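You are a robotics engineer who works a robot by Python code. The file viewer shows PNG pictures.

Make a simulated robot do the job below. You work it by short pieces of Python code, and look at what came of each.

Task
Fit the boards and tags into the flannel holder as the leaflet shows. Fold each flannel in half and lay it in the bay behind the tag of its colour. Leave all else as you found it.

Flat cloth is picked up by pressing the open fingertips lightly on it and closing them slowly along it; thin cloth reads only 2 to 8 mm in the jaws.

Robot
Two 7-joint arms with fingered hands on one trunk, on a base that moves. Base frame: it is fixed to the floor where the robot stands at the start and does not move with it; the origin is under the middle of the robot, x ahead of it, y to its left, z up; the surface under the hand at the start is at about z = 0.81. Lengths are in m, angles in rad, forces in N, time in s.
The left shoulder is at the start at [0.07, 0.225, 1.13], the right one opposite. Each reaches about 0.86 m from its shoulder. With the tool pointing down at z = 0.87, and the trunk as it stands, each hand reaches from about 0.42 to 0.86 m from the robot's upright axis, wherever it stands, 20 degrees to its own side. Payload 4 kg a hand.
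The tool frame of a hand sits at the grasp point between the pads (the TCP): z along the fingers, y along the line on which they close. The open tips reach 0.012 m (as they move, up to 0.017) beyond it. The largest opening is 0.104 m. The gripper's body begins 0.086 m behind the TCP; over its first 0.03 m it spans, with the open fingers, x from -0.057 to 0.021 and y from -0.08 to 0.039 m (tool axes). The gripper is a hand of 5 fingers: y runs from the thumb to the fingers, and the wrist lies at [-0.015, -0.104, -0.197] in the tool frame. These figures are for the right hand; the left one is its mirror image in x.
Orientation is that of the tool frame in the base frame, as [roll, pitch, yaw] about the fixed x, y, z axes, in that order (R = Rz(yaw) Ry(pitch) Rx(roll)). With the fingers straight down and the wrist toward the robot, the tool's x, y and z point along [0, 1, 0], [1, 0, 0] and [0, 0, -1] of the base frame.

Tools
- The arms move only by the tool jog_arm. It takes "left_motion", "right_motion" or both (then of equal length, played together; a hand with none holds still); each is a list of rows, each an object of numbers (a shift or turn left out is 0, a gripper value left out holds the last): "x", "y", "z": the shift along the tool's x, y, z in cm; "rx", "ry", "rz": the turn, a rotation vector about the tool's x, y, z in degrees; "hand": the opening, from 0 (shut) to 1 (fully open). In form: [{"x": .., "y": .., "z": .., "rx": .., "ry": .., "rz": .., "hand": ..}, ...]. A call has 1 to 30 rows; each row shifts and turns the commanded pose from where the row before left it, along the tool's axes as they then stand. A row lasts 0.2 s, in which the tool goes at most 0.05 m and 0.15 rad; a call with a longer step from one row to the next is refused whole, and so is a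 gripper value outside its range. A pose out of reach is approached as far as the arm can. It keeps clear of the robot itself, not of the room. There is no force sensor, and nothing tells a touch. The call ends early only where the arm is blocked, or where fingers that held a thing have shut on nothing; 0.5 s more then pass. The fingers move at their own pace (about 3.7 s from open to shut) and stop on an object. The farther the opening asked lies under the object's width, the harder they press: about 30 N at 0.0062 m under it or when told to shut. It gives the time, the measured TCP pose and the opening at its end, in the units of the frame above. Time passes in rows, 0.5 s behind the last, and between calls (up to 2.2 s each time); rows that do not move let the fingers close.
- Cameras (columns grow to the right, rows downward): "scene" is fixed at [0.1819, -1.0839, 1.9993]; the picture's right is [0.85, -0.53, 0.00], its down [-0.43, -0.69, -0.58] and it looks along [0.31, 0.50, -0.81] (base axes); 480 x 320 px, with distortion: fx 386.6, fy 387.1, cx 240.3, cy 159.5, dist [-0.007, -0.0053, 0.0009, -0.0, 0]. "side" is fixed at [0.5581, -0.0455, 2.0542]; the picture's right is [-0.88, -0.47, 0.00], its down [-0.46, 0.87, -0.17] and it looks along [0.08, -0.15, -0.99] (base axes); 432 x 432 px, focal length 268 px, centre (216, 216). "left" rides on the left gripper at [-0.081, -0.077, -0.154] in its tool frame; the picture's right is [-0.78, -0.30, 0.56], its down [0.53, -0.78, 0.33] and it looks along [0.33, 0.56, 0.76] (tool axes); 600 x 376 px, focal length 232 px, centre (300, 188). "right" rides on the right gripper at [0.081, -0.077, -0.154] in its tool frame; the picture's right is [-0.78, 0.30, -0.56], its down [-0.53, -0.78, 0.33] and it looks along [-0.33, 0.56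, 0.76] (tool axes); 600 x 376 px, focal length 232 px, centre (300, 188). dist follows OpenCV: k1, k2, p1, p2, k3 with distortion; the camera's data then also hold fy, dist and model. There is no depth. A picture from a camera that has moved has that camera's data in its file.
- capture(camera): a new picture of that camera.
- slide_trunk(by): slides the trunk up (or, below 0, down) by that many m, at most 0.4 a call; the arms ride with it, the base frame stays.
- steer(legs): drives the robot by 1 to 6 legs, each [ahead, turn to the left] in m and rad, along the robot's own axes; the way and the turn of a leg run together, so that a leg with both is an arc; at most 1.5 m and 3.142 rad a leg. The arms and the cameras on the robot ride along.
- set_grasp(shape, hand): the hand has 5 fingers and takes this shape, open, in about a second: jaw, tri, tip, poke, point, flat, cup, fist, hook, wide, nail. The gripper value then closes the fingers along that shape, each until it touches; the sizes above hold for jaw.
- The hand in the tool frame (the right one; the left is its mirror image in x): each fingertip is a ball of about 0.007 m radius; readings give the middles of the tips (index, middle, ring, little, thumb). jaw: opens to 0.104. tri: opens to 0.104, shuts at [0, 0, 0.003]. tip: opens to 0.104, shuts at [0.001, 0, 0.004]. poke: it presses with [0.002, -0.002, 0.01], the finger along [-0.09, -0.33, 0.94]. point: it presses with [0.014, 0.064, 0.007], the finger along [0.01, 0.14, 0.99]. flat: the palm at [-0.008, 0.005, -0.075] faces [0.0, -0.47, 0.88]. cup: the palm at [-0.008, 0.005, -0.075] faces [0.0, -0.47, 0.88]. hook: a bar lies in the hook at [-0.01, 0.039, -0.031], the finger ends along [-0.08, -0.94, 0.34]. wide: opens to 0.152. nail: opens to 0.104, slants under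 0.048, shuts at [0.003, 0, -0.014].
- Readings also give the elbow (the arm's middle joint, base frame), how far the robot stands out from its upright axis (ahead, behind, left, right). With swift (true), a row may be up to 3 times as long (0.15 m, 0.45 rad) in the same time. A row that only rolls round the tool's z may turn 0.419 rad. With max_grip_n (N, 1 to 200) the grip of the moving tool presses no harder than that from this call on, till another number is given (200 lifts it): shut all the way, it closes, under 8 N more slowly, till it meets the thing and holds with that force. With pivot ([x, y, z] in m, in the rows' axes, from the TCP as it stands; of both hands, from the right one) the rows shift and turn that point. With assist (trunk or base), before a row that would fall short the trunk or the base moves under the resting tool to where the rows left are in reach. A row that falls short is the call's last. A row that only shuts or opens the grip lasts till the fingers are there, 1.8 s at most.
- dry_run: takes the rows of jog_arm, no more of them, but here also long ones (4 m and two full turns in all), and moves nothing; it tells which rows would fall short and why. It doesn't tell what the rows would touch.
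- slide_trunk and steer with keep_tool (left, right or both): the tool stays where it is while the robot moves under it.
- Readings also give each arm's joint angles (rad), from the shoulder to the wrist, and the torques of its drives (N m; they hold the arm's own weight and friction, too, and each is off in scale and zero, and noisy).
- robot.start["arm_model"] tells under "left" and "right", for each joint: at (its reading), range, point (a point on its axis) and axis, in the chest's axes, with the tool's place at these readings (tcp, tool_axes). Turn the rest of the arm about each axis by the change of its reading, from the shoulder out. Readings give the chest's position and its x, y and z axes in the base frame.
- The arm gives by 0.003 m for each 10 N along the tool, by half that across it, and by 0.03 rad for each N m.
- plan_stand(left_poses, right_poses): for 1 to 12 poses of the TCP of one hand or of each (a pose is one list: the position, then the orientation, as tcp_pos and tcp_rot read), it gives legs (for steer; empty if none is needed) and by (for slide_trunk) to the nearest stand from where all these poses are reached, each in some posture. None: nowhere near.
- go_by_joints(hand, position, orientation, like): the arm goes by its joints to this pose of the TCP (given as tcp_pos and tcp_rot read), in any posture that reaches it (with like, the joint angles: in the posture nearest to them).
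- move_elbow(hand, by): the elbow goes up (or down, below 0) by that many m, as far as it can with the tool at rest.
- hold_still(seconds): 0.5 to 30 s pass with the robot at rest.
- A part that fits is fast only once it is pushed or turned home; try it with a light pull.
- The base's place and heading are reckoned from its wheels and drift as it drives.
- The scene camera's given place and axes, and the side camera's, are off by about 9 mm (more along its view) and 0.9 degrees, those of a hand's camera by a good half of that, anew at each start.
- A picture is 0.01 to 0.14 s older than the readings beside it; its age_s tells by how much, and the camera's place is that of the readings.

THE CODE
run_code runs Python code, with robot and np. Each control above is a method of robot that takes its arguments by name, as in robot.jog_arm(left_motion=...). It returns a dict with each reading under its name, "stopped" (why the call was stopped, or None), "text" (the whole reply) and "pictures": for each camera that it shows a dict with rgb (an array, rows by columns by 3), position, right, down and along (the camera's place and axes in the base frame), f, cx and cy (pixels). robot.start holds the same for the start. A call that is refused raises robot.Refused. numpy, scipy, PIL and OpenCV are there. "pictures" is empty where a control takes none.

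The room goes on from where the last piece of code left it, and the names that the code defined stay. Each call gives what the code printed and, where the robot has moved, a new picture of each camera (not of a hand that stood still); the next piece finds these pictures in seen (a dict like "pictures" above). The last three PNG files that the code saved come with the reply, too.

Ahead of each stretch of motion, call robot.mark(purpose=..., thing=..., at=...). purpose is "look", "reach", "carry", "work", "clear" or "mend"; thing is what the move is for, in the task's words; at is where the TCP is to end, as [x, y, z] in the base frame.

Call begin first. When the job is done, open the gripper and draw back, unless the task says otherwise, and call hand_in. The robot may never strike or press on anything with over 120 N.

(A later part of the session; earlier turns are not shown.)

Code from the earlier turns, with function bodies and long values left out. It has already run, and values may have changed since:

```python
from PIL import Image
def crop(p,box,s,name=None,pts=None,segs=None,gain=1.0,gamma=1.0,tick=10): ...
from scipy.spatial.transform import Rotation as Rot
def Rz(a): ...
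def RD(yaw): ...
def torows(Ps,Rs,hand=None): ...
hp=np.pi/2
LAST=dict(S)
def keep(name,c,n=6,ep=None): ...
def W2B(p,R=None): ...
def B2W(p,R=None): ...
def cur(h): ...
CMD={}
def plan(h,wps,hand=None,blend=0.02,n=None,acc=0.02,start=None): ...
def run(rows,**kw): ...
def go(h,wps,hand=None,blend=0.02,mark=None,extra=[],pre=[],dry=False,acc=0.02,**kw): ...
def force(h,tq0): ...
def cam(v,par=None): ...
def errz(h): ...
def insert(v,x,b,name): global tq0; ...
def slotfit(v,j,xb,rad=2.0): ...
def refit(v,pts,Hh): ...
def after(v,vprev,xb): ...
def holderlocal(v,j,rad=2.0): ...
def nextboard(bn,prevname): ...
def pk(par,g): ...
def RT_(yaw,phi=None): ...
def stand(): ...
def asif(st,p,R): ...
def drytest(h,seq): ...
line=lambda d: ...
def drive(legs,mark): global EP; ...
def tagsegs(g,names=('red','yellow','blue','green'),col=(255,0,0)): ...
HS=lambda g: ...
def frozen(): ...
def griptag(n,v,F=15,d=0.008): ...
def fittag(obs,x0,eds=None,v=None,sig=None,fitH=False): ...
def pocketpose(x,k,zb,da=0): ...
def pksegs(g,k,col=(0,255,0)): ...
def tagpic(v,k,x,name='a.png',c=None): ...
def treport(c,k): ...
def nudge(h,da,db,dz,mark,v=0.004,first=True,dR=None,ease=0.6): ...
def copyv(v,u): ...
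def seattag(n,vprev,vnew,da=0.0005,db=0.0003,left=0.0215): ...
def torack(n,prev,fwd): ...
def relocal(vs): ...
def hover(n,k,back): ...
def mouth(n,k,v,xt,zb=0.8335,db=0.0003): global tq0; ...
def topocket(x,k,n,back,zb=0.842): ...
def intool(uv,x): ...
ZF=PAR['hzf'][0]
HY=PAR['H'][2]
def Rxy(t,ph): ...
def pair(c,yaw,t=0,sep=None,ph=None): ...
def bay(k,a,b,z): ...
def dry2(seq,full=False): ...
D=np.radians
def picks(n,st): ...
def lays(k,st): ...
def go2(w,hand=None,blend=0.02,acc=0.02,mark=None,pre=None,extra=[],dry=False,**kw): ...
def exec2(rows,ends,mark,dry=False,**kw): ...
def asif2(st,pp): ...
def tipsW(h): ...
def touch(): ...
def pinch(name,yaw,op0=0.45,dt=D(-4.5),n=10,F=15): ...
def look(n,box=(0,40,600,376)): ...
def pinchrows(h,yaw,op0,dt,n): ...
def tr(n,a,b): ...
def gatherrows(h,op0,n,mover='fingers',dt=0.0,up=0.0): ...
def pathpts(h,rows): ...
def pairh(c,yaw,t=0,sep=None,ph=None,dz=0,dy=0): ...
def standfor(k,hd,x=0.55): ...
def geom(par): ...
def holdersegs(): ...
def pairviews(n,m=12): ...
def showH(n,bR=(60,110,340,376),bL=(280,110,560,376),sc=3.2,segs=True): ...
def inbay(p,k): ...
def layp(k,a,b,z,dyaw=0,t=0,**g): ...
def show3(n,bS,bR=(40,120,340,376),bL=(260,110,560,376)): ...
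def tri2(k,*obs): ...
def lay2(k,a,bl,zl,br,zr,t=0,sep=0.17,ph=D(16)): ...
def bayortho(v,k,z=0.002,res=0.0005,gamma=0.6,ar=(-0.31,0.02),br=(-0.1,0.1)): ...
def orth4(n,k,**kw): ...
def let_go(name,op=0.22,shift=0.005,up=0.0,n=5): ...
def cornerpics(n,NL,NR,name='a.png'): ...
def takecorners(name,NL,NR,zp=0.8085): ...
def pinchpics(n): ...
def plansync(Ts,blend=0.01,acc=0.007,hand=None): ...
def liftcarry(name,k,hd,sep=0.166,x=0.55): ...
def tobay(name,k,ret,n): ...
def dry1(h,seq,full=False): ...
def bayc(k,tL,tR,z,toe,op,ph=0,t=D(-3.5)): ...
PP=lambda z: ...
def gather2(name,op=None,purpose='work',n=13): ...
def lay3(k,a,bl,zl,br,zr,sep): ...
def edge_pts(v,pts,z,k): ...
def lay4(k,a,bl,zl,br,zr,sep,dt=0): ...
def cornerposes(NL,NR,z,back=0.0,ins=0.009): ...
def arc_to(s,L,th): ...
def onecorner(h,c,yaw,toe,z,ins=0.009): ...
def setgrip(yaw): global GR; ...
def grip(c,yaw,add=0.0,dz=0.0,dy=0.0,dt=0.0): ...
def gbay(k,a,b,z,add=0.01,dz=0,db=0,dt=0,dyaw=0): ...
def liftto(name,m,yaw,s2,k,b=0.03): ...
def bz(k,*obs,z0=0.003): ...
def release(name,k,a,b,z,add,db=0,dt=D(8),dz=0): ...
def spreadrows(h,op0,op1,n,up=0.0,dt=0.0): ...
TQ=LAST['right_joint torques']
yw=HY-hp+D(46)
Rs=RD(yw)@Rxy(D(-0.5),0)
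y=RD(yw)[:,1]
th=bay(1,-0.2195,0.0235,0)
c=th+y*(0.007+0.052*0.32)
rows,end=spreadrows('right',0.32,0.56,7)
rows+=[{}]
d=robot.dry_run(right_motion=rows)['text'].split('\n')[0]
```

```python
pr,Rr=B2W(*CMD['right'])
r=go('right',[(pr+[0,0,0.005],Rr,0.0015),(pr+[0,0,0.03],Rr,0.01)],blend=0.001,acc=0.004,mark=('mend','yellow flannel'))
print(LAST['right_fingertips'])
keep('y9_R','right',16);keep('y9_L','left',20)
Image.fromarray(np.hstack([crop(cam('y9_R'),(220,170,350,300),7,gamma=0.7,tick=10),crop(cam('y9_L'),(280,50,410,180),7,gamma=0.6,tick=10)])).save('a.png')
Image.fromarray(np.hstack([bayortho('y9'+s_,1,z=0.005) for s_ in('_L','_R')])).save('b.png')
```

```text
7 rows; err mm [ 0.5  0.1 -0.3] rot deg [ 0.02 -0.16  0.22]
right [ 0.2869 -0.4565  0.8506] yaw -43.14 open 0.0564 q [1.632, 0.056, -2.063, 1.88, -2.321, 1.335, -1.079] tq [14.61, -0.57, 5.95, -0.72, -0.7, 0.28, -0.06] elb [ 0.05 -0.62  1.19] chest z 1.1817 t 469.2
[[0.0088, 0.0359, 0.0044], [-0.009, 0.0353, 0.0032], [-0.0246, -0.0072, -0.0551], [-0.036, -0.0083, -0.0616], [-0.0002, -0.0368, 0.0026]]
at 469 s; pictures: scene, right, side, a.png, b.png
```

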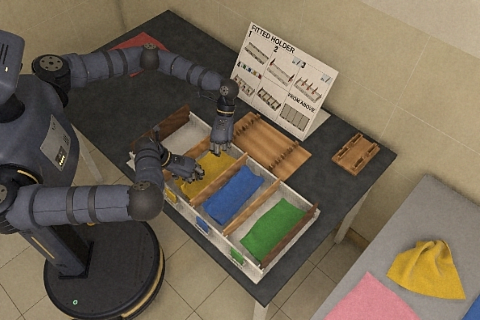

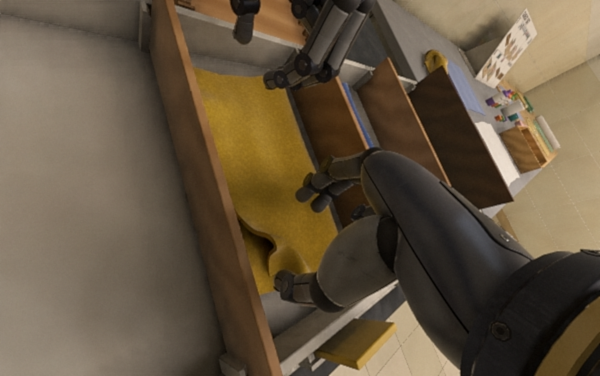

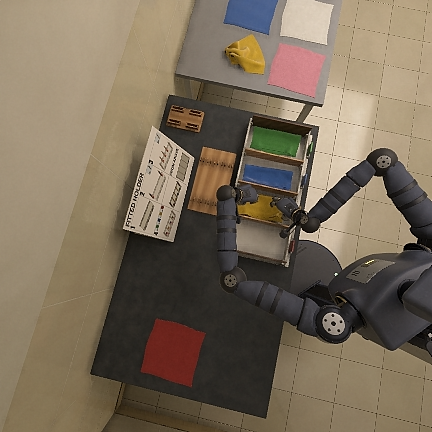

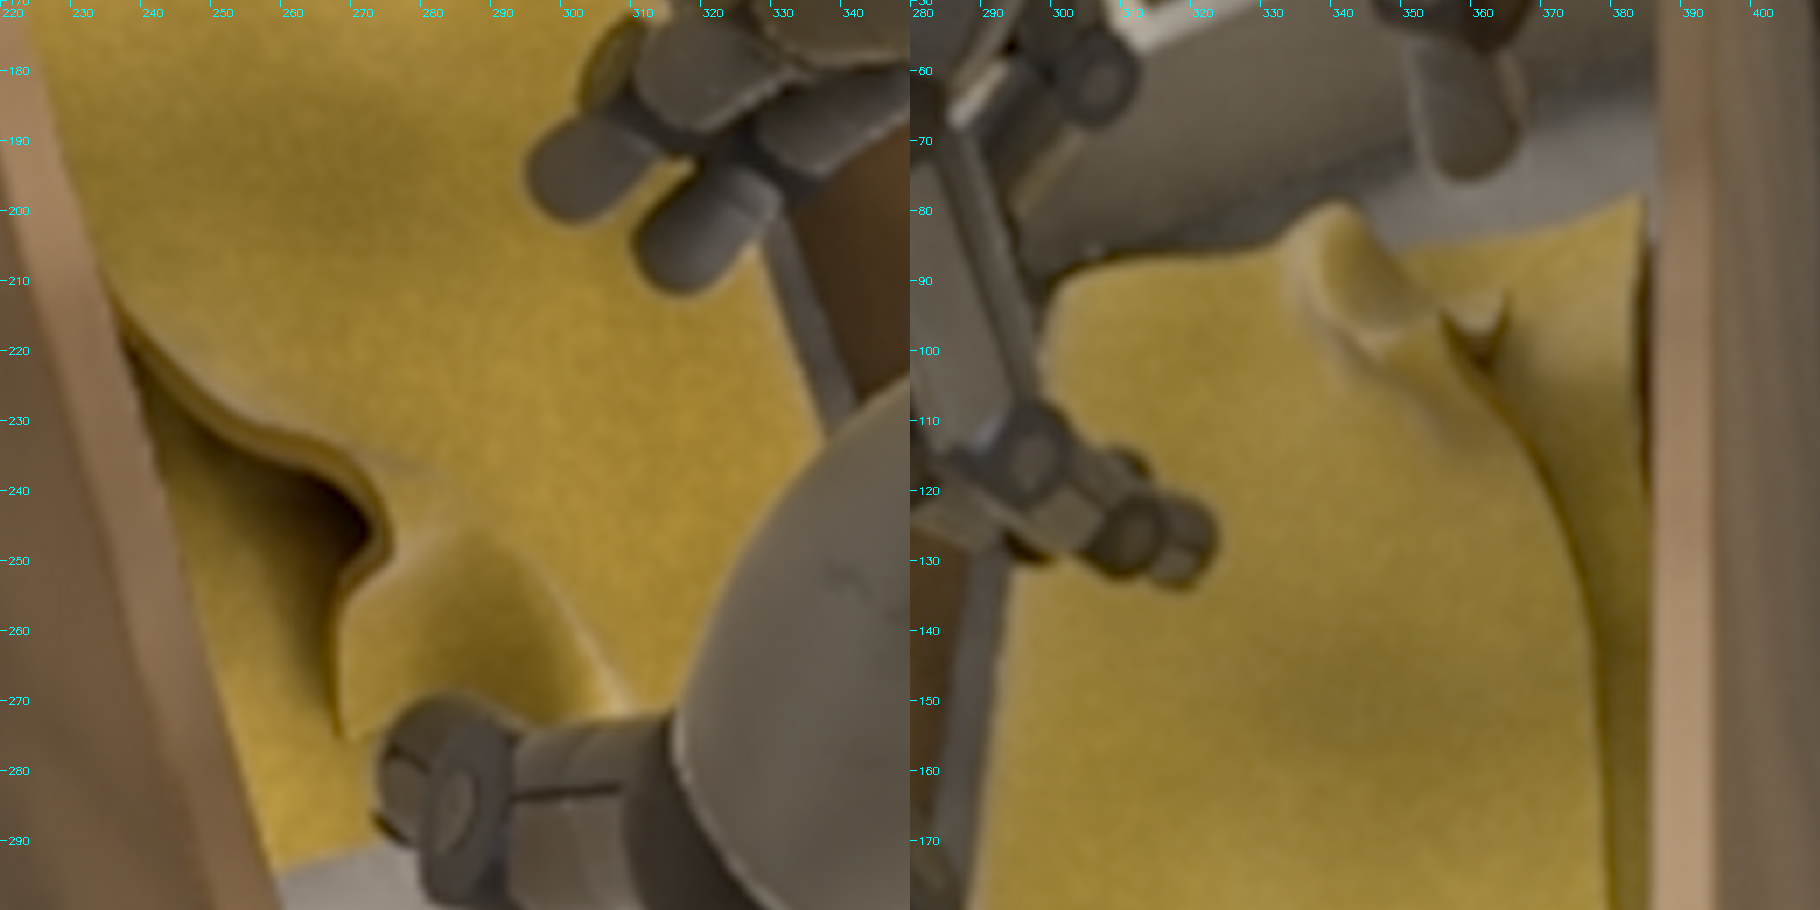

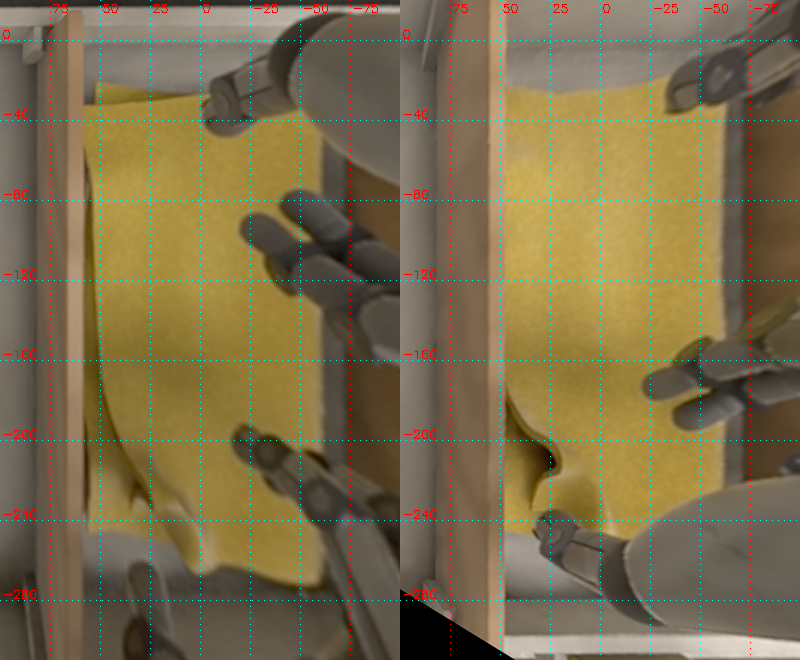

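```python
for nm,r_,l_ in(('tip',(269.5,275.5),(364.5,91.5)),('valley',(269,257),(361,97.5)),('crest',(275.5,249),(356,94.5)),('crest2',(287,243),(346.5,99)),('side',(303,262),(338,90))):
    print(nm,tri2(1,('y9_R',r_),('y9_L',l_)))
print(edge_pts('y9_L',[(384.5,78)],0.004,1))
keep('y9_S','scene',20);keep('y9_D','side',20)
Image.fromarray(np.hstack([crop(cam('y9_S'),(165,165,205,205),18,gamma=0.9,tick=10),crop(cam('y9_D'),(262,192,302,232),18,gamma=0.9,tick=10)])).save('b.png')
keep('y9b_L','left',60);im=crop(cam('y9b_L'),(325,70,385,130),14,gamma=1.0,tick=10).astype(float);g_=im.mean(2);lo,hi=np.percentile(g_,[10,99.5]);im2=np.clip((im-lo*0.7)/(hi*1.3-lo*0.7),0,1)*255
keep('y9b_R','right',40);imr=crop(cam('y9b_R'),(250,215,310,275),14,gamma=0.6,tick=10)
Image.fromarray(np.hstack([im2.astype(np.uint8),imr])).save('a.png')
```

```text
tip (array([-0.2349,  0.0345,  0.0058]), [[0.2, -0.0], [0.1, 0.0]])
valley (array([-0.2199,  0.0343,  0.0149]), [[0.4, -0.1], [0.3, 0.0]])
crest (array([-0.2153,  0.0332,  0.0271]), [[0.2, -0.0], [0.2, 0.0]])
crest2 (array([-0.2139,  0.0217,  0.0267]), [[-0.6, 0.1], [-0.5, -0.1]])
side (array([-0.2341,  0.0086,  0.0221]), [[0.0, -0.0], [0.0, 0.0]])
[[-0.247, 0.056]]
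at 469 s; pictures: b.png, a.png
```

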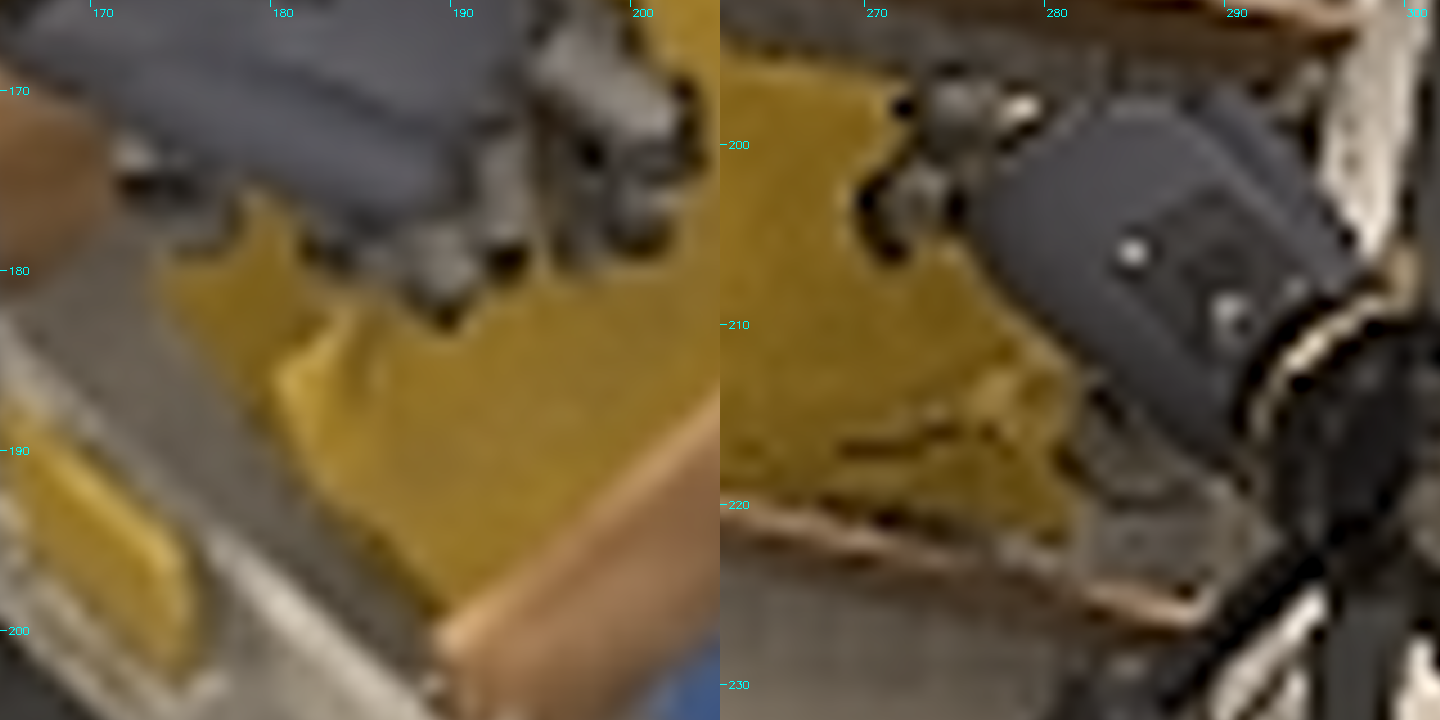

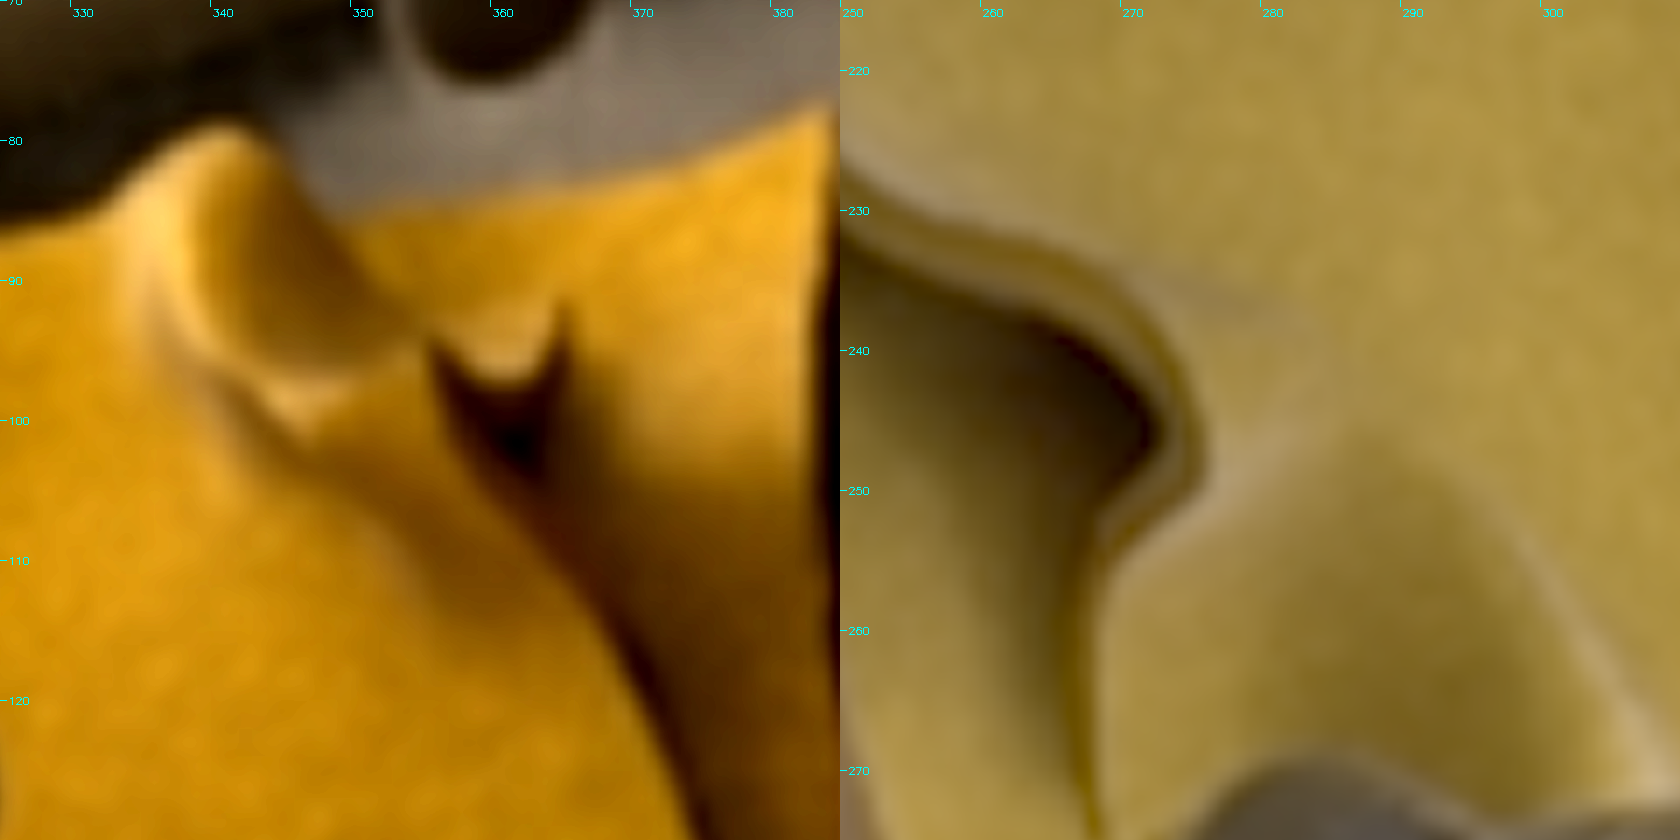

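```python
TQ={h:LAST[h+'_joint torques'] for h in('left','right')}
OPW=0.8;Rs=RD(yw)@Rxy(D(-5.5),0);y=RD(yw)[:,1]
def thumbat(a,b,z): return np.r_[(bay(1,a,b,0)+y*(0.007+0.052*OPW))[:2],ZF+z]
pl,Rl=B2W(*CMD['left'])
rR,eR=plan('right',[(thumbat(-0.231,0.031,0.043),Rs,0.008),(thumbat(-0.229,0.030,0.015),Rs,0.006)],OPW,0.004,acc=0.008)
n=len(rR)
for i,row in enumerate(rR): row['hand']=float(min(OPW,0.56+0.06*(i+1)))
rL,eL=plan('left',[(np.r_[pl[:2],ZF+0.03],Rl,0.015),(np.r_[pl[:2],ZF+0.0105],Rl,0.006)],None,0.004,n=n,acc=0.008)
r=exec2(dict(left=rL,right=rR),dict(left=eL,right=eR),('mend','yellow flannel'))
for h in('left','right'): print(h,errz(h),force(h,TQ[h]),[inbay(p,1).tolist() for p in tipsW(h)[[0,1,4]]])
keep('ya_R','right',16);keep('ya_L','left',20)
Image.fromarray(np.hstack([crop(cam('ya_R'),(220,190,350,320),7,gamma=0.7,tick=10),crop(cam('ya_L'),(270,20,400,150),7,gamma=0.6,tick=10)])).save('a.png')
```

```text
9 rows
left err mm [-0.7 -0.3  4.5] rot [-0.19  0.09  0.05]
left [ 0.4396 -0.4577  0.8251] yaw -149.3 open 0.0289 q [1.157, 0.588, -1.319, 1.129, 1.876, -1.319, -1.449] tq [13.47, 4.39, 1.21, 1.35, -0.01, 0.05, -0.2] elb [ 0.43 -0.13  1.07] chest z 1.1819 t 471.5
right err mm [-0.2  0.6  2.7] rot [ 0.19 -0.13  0.28]
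right [ 0.3038 -0.4753  0.8278] yaw -43.1 open 0.0809 q [1.585, 0.037, -2.128, 1.808, -2.449, 1.312, -1.042] tq [13.79, -0.64, 4.48, -0.15, -0.29, 0.13, -0.12] elb [ 0.05 -0.62  1.18] chest z 1.1819 t 471.5
left 4.532632210656695 [ 0.  -0.1  7. ] [[-0.0793, 0.0094, 0.0111], [-0.0708, -0.0051, 0.0117], [-0.0391, 0.024, 0.013]]
right 2.7326322106567824 [0.9 0.9 2.1] [[-0.1536, -0.0297, 0.0188], [-0.165, -0.0427, 0.0197], [-0.2298, 0.0314, 0.01]]
at 471 s; pictures: scene, right, left, side, a.png
```

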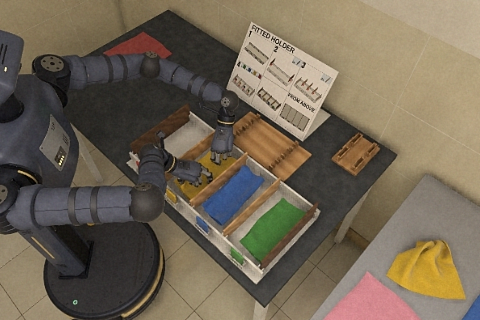

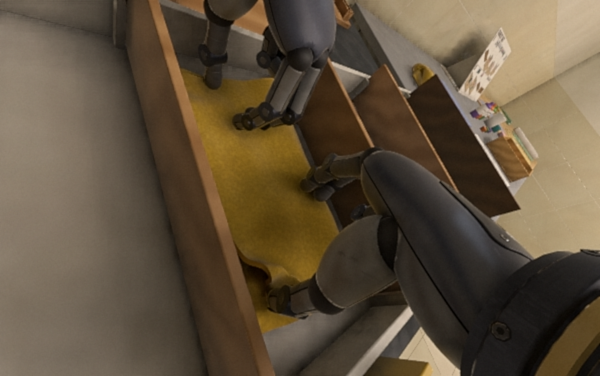

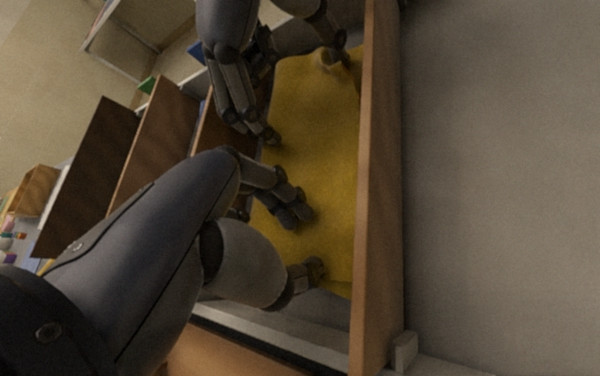

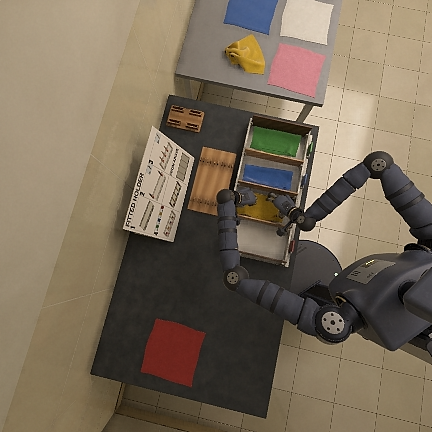

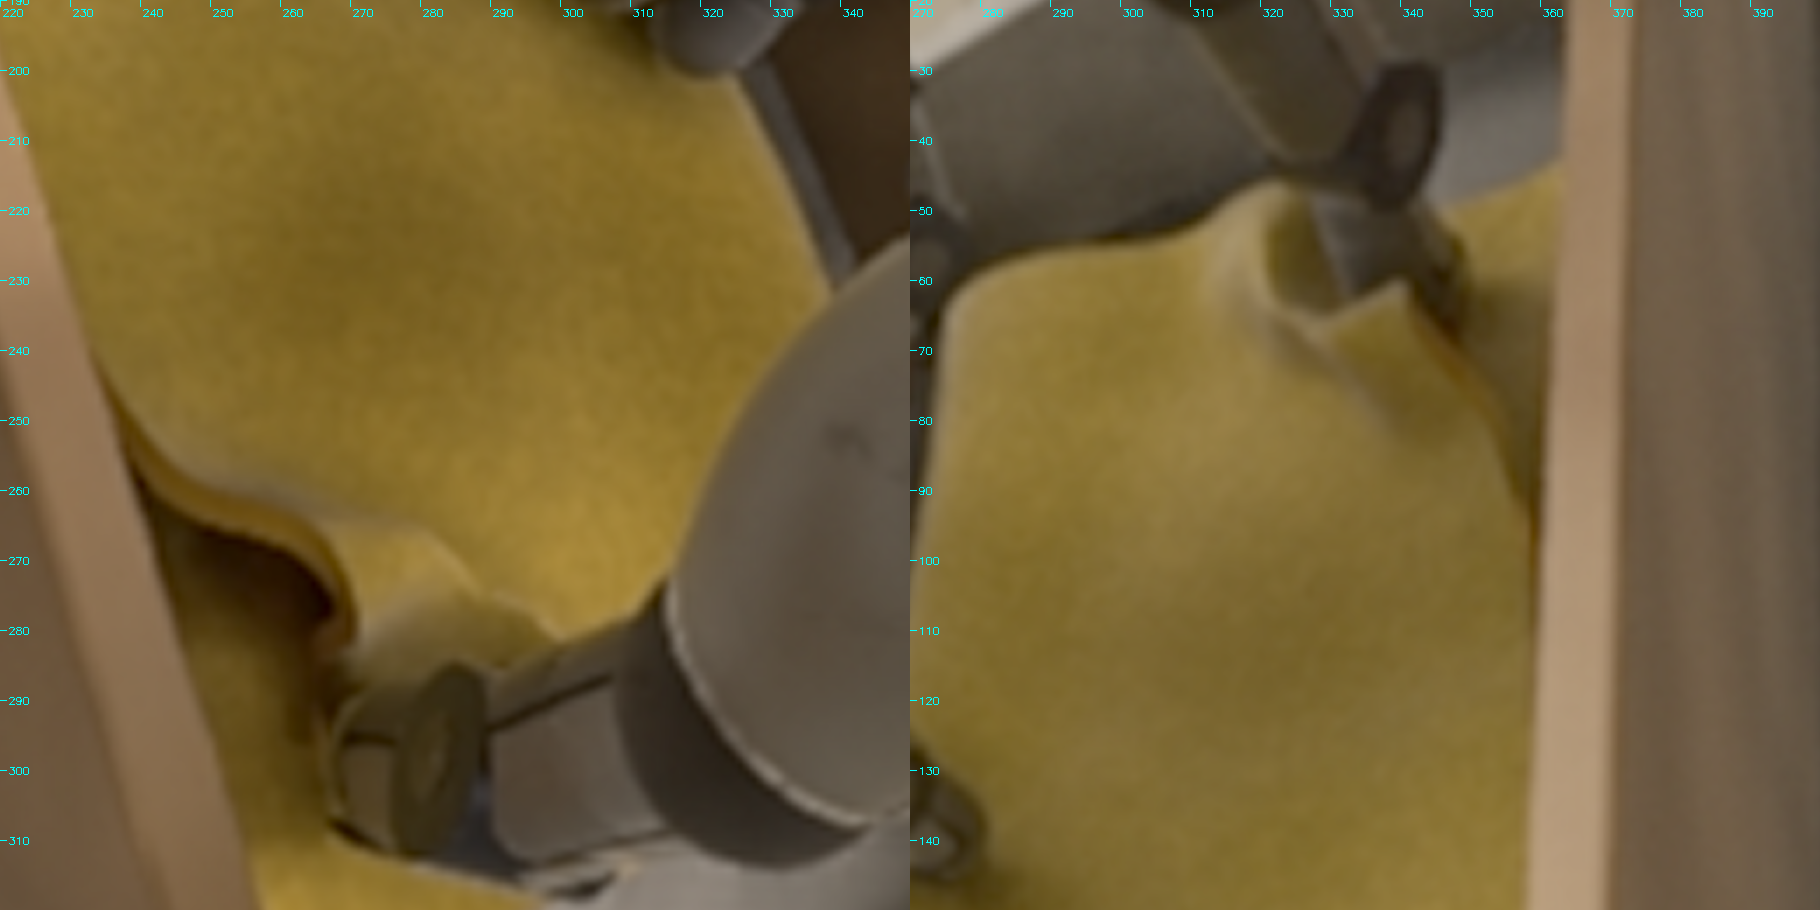

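```python
r=go('right',[(thumbat(-0.2295,0.030,0.014),Rs,0.002),(thumbat(-0.2485,0.038,0.014),Rs,0.003)],blend=0.001,acc=0.004,mark=('mend','yellow flannel'))
for h in('left','right'): print(h,errz(h),force(h,TQ[h]),[inbay(p,1).tolist() for p in tipsW(h)[[0,1,4]]])
keep('yb_R','right',16);keep('yb_L','left',20)
Image.fromarray(np.hstack([crop(cam('yb_R'),(220,190,350,320),7,gamma=0.7,tick=10),crop(cam('yb_L'),(270,20,400,150),7,gamma=0.6,tick=10)])).save('a.png')
```

```text
8 rows; err mm [2.1 0.  3.9] rot deg [ 0.32 -0.25 -0.01]
right [ 0.2865 -0.4681  0.828 ] yaw -43.4 open 0.0825 q [1.583, 0.051, -2.133, 1.876, -2.468, 1.354, -0.993] tq [10.21, -0.97, 2.42, 1.9, 0.77, 0.01, -0.47] elb [ 0.05 -0.62  1.18] chest z 1.1817 t 473.6
left 5.032632210656751 [-1.1  0.1  8.2] [[-0.0815, 0.0108, 0.0106], [-0.0727, -0.0053, 0.0107], [-0.0393, 0.0245, 0.0134]]
right 3.9326322106566503 [5.4 3.3 6.2] [[-0.171, -0.0225, 0.0191], [-0.1825, -0.0355, 0.0199], [-0.2442, 0.0386, 0.0099]]
at 474 s; pictures: scene, right, side, a.png
```

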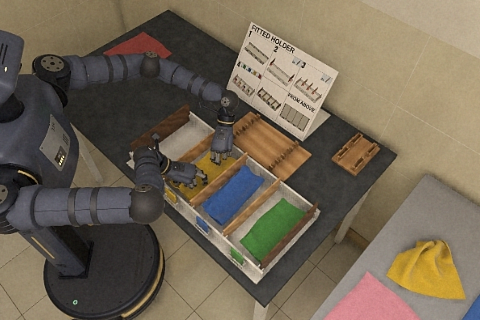

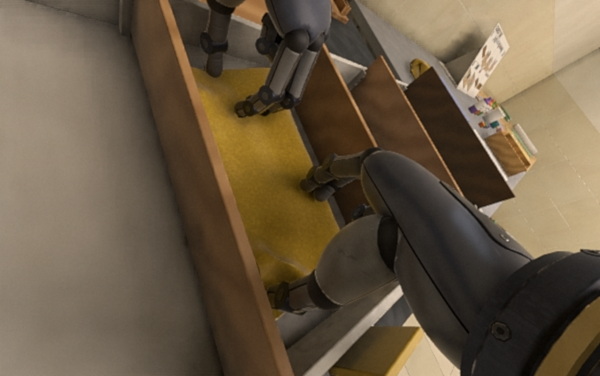

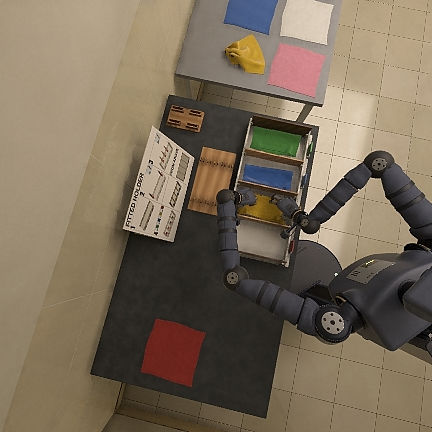

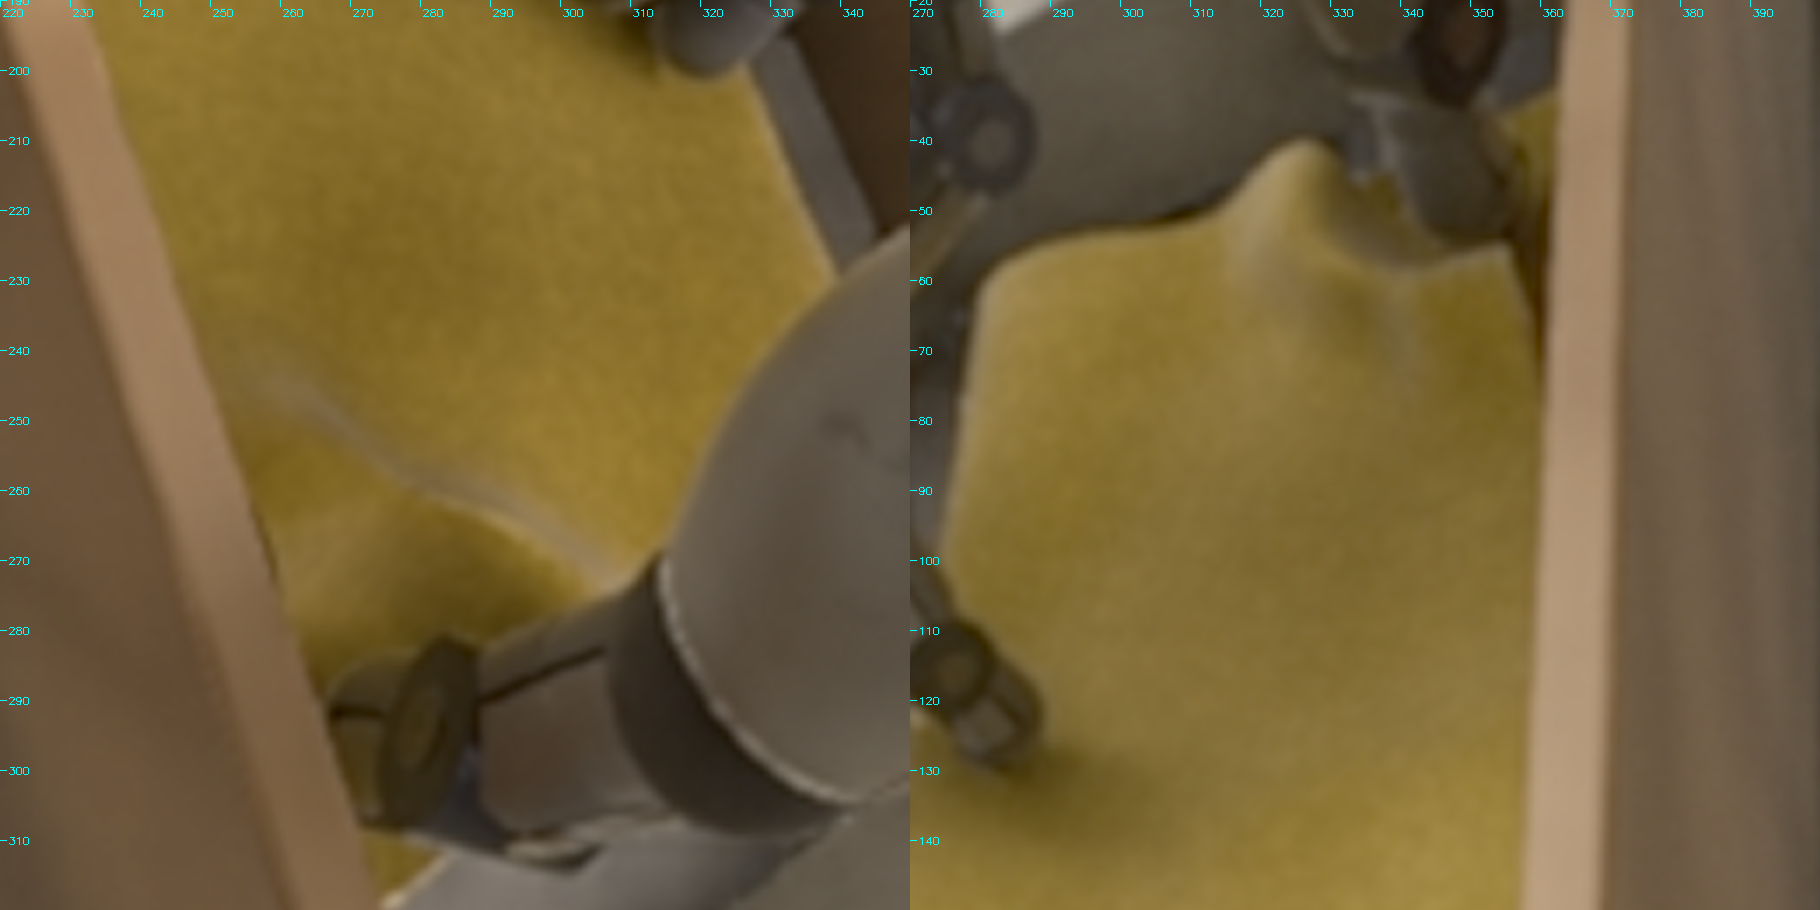

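```python
r=go('right',[(thumbat(-0.254,0.047,0.014),Rs,0.003)],blend=0.001,acc=0.004,mark=('mend','yellow flannel'))
print(force('right',TQ['right']),[inbay(p,1).tolist() for p in tipsW('right')[[0,1,4]]])
keep('yc_R','right',12);keep('yc_L','left',16)
Image.fromarray(np.hstack([crop(cam('yc_R'),(220,190,350,320),7,gamma=0.7,tick=10),crop(cam('yc_L'),(270,20,400,150),7,gamma=0.6,tick=10)])).save('b.png')
r=go2(dict(right=[(thumbat(-0.252,0.045,0.022),Rs,0.006),(thumbat(-0.24,0.035,0.075),Rs,0.02)],left=[(np.r_[pl[:2],ZF+0.018],Rl,0.004),(np.r_[pl[:2],ZF+0.075],Rl,0.02)]),blend=0.003,acc=0.008,mark=('clear','yellow flannel'))
keep('yd_R','right',16);keep('yd_L','left',20)
Image.fromarray(np.hstack([crop(cam('yd_R'),(200,190,330,320),7,gamma=0.7,tick=10),crop(cam('yd_L'),(280,50,410,180),7,gamma=0.6,tick=10)])).save('a.png')
keep('yd_S','scene',12);orth4('yd',1,z=0.005)
```

```text
4 rows; err mm [ 0.2 -0.6  2.1] rot deg [ 0.14 -0.1   0.16]
right [ 0.279  -0.4597  0.8262] yaw -43.21 open 0.0806 q [1.578, 0.037, -2.135, 1.897, -2.471, 1.382, -0.974] tq [12.88, -2.22, 4.16, 1.39, -0.11, 0.03, -0.05] elb [ 0.05 -0.62  1.17] chest z 1.1817 t 474.9
[4.3 0.9 1.4] [[-0.1783, -0.014, 0.0172], [-0.1898, -0.0269, 0.0181], [-0.2554, 0.0457, 0.0102]]
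7 rows
right err mm [ 0.2  0.5 -0.2] rot [ 0.03 -0.14  0.22]
right [ 0.2932 -0.4705  0.8849] yaw -43.15 open 0.0819 q [1.696, 0.079, -2.044, 1.934, -2.347, 1.382, -1.065] tq [14.9, -0.5, 5.8, -0.82, -0.82, 0.36, -0.05] elb [ 0.04 -0.63  1.21] chest z 1.1813 t 476.8
left err mm [0.2 0.3 0.6] rot [-0.    0.    0.05]
left [ 0.4405 -0.4572  0.8857] yaw -149.31 open 0.0258 q [1.257, 0.634, -1.319, 1.222, 1.913, -1.382, -1.349] tq [16.97, 4.3, 3.68, 1.84, 0.71, -0.11, -0.1] elb [ 0.44 -0.12  1.1 ] chest z 1.1813 t 476.8
at 477 s; pictures: scene, right, left, side, b.png, a.png, c.png
```

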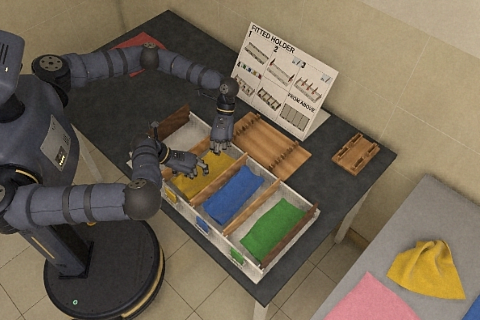

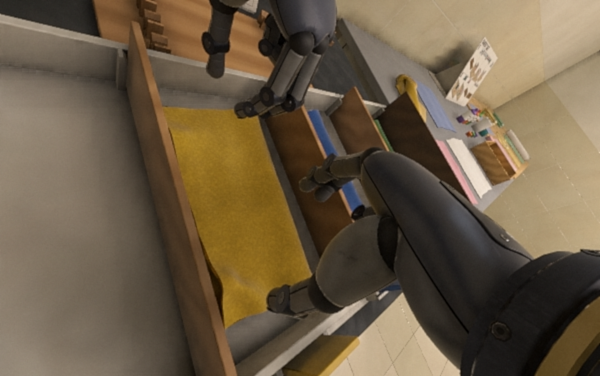

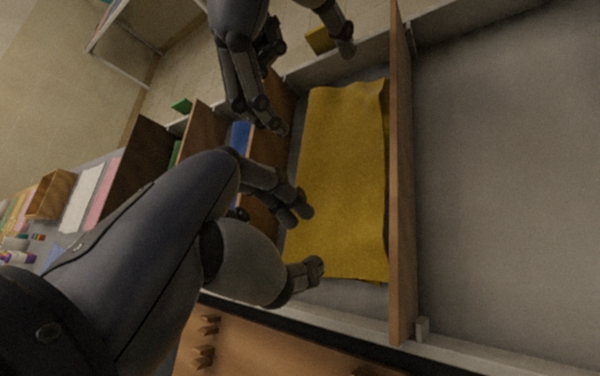

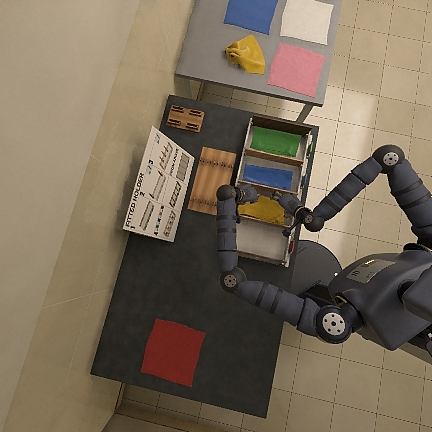

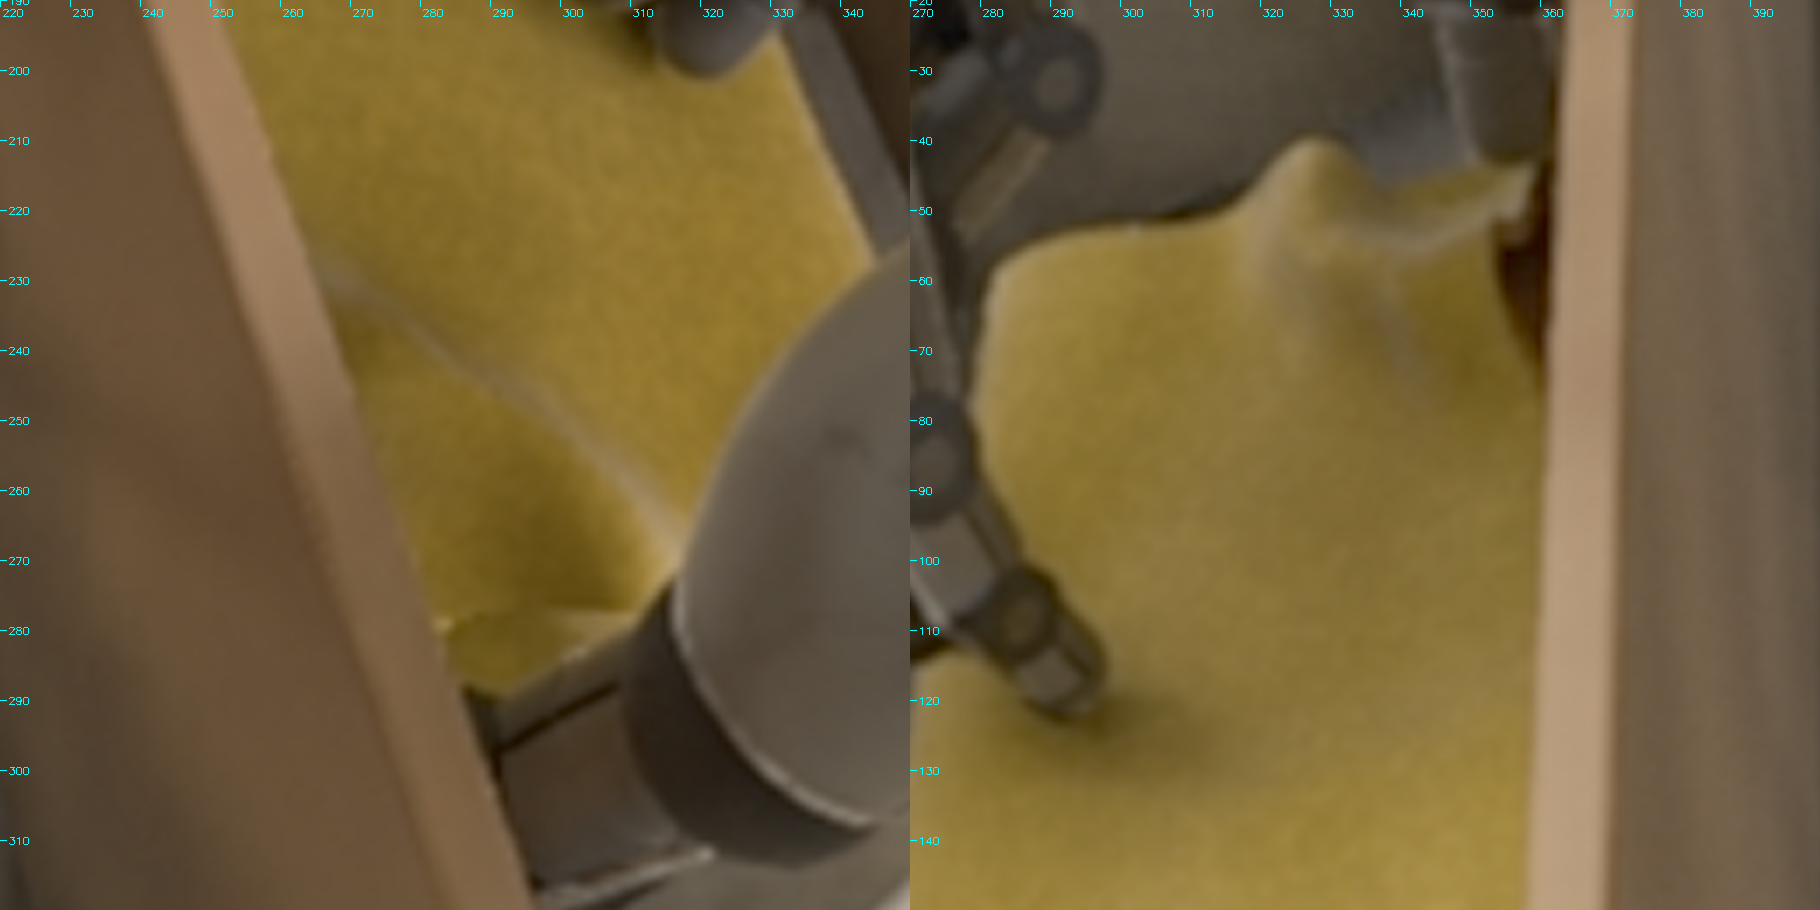

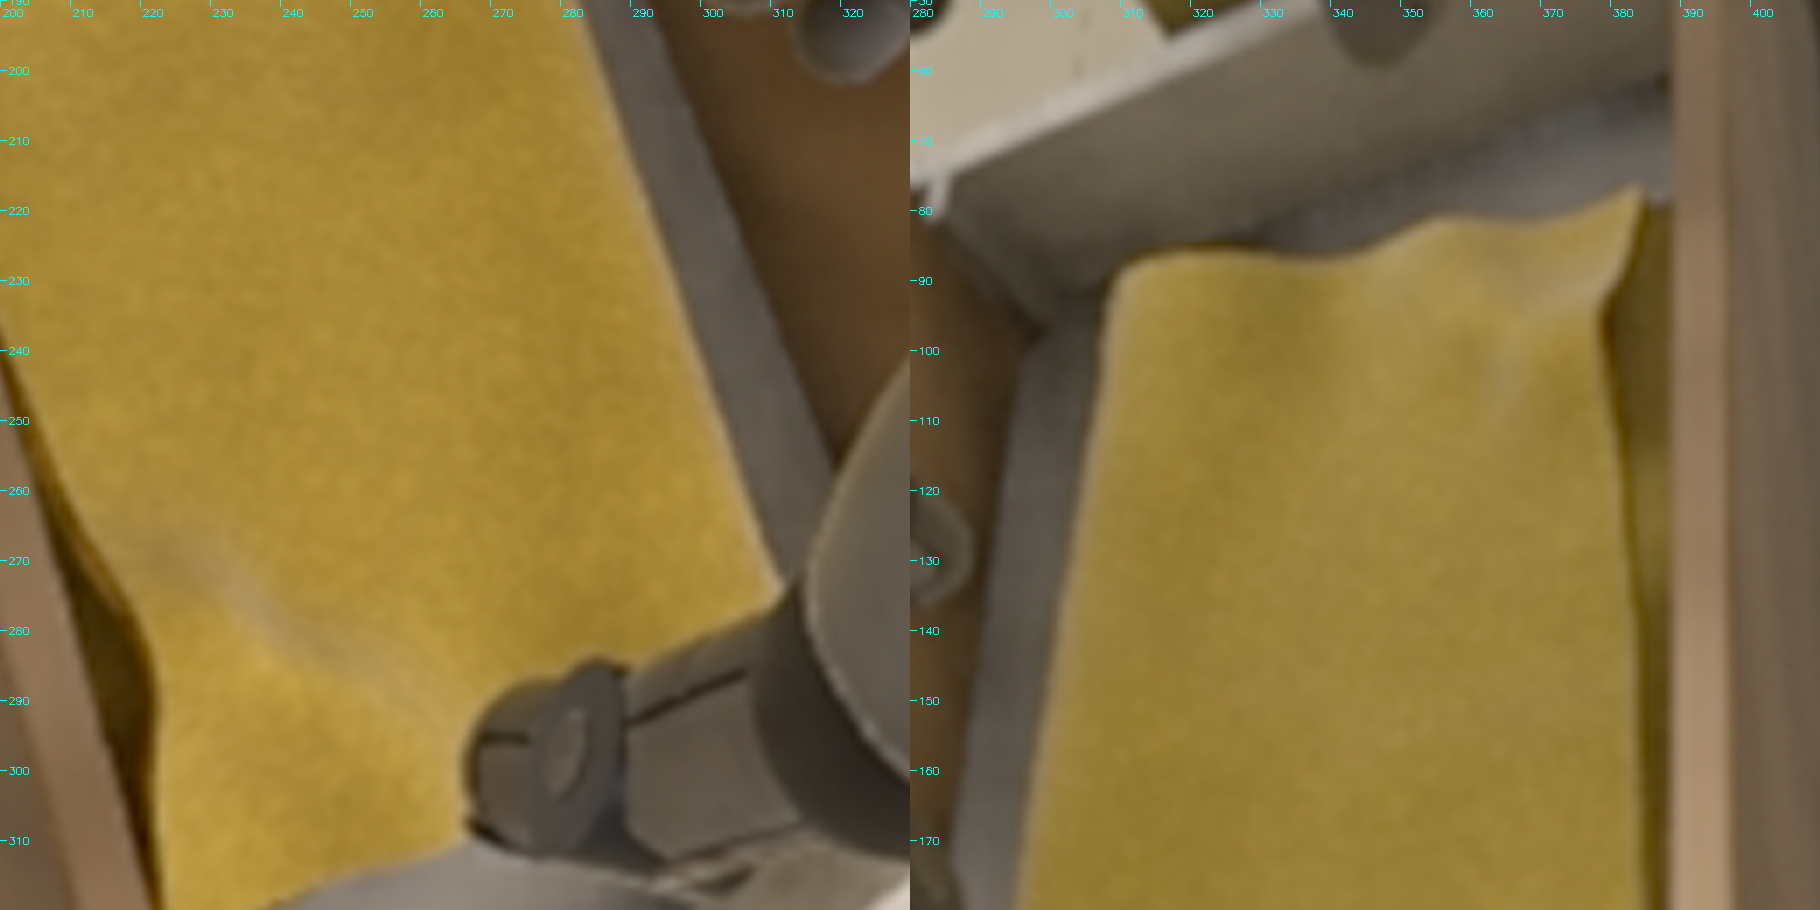

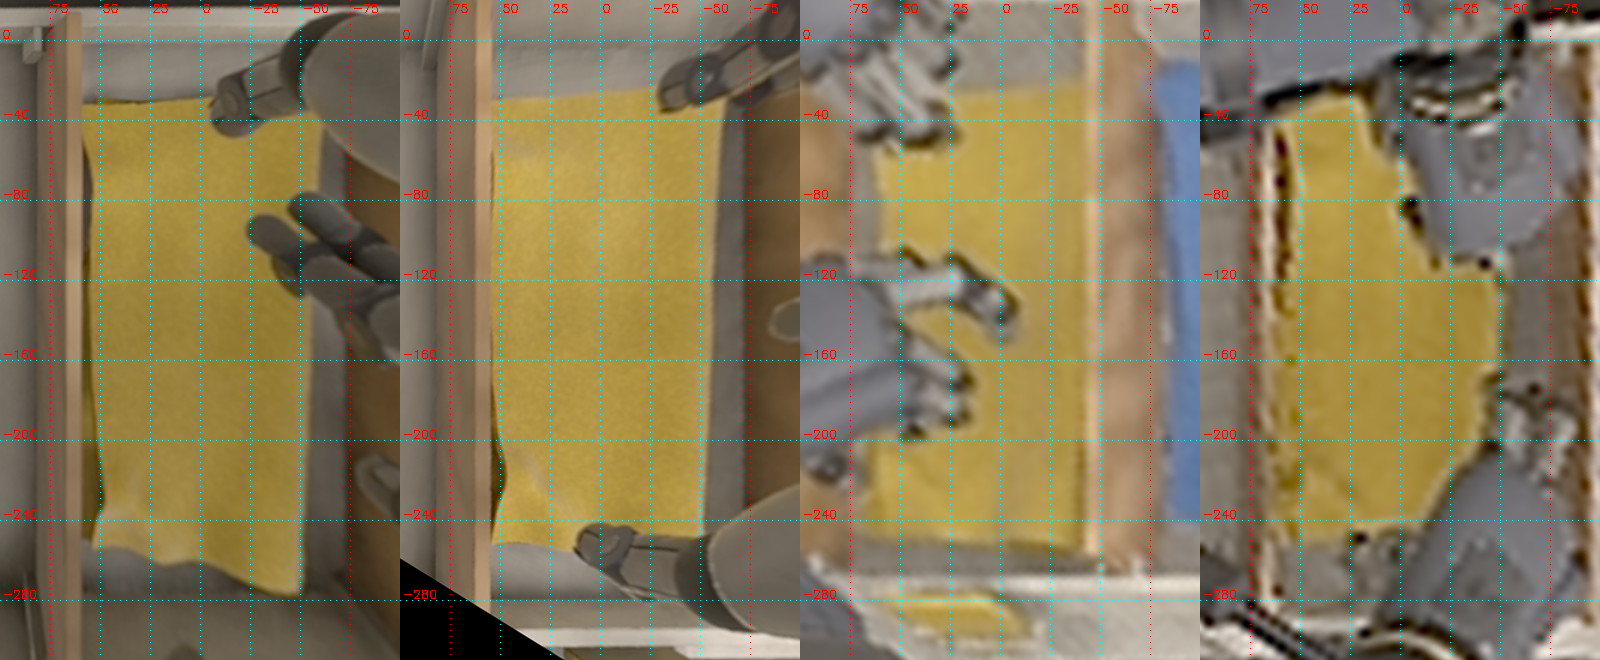

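```python
NLr,NRr=np.array([0.486,0.370]),np.array([0.4815,0.141]);TOE=D(66)
yawR=cornerposes(NLr,NRr,0.9)[1]
E=cornerposes(NLr,NRr,0.808,back=-0.022)[0];mm=(E['left'][0]+E['right'][0])/2;M=Rz(-yawR);GR={h:(M@(E[h][0]-mm),M@E[h][1]@Rxy(D(-2.5),0)) for h in E};print({h:GR[h][0].round(3) for h in GR})
s=stand();up={h:(cur(h)[0]+[0,0,0.075],cur(h)[1]) for h in('left','right')}
for xy in((-0.02,0.05),(-0.03,0.0),(-0.045,-0.03)):
  for hd in(22,30,37):
    st=np.r_[xy,D(hd)];seq=[(s,up),(st,cornerposes(NLr,NRr,0.96)[0]),(st,cornerposes(NLr,NRr,0.808)[0]),(st,E),(st,grip(mm+[0.035,0,0.24],yawR,0.01))]
    print(xy,hd,dry2(seq)[:150])
  for h2 in(-45,-52,-58):
    s2=np.r_[xy,D(h2)]
    print('   lay',h2,dry2(seq[:2]+[(s2,gbay(0,-0.138,0.0,0.33)),(s2,gbay(0,-0.138,0.07,0.2)),(s2,gbay(0,-0.138,-0.03,0.11)),(s2,gbay(0,-0.138,0.015,0.055,dt=D(9)))])[:150])
```

```text
{'left': array([0.  , 0.06, 0.  ]), 'right': array([-0.  , -0.06,  0.  ])}
(-0.02, 0.05) 22 every row is in reach
(-0.02, 0.05) 30 every row is in reach
(-0.02, 0.05) 37 every row is in reach
   lay -45 every row is in reach
   lay -52 every row is in reach
   lay -58 every row is in reach
(-0.03, 0.0) 22 every row is in reach
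(-0.03, 0.0) 30 every row is in reach
(-0.03, 0.0) 37 left hand would fall short: row 3, 4, 5 (row 3: the arm is stretched; short by 0.029 m and 0.0 rad; no clear posture reaches the last pose from here; 
   lay -45 every row is in reach
   lay -52 every row is in reach
   lay -58 every row is in reach
(-0.045, -0.03) 22 every row is in reach
(-0.045, -0.03) 30 left hand would fall short: row 3, 4, 5 (row 3: the arm is stretched; short by 0.017 m and 0.0 rad; no clear posture reaches the last pose from here; 
(-0.045, -0.03) 37 left hand would fall short: row 2, 3, 4, 5 (row 2: the arm is stretched; short by 0.015 m and 0.0 rad; no clear posture reaches the last pose from her
   lay -45 left hand would fall short: row 2 (row 2: the arm is stretched; short by 0.015 m and 0.0 rad; another posture of the arm reaches the last pose; with a
   lay -52 left hand would fall short: row 2 (row 2: the arm is stretched; short by 0.015 m and 0.0 rad; another posture of the arm reaches the last pose; with a
   lay -58 left hand would fall short: row 2 (row 2: the arm is stretched; short by 0.015 m and 0.0 rad; another posture of the arm reaches the last pose; with a
at 477 s; pictures: scene, side
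```

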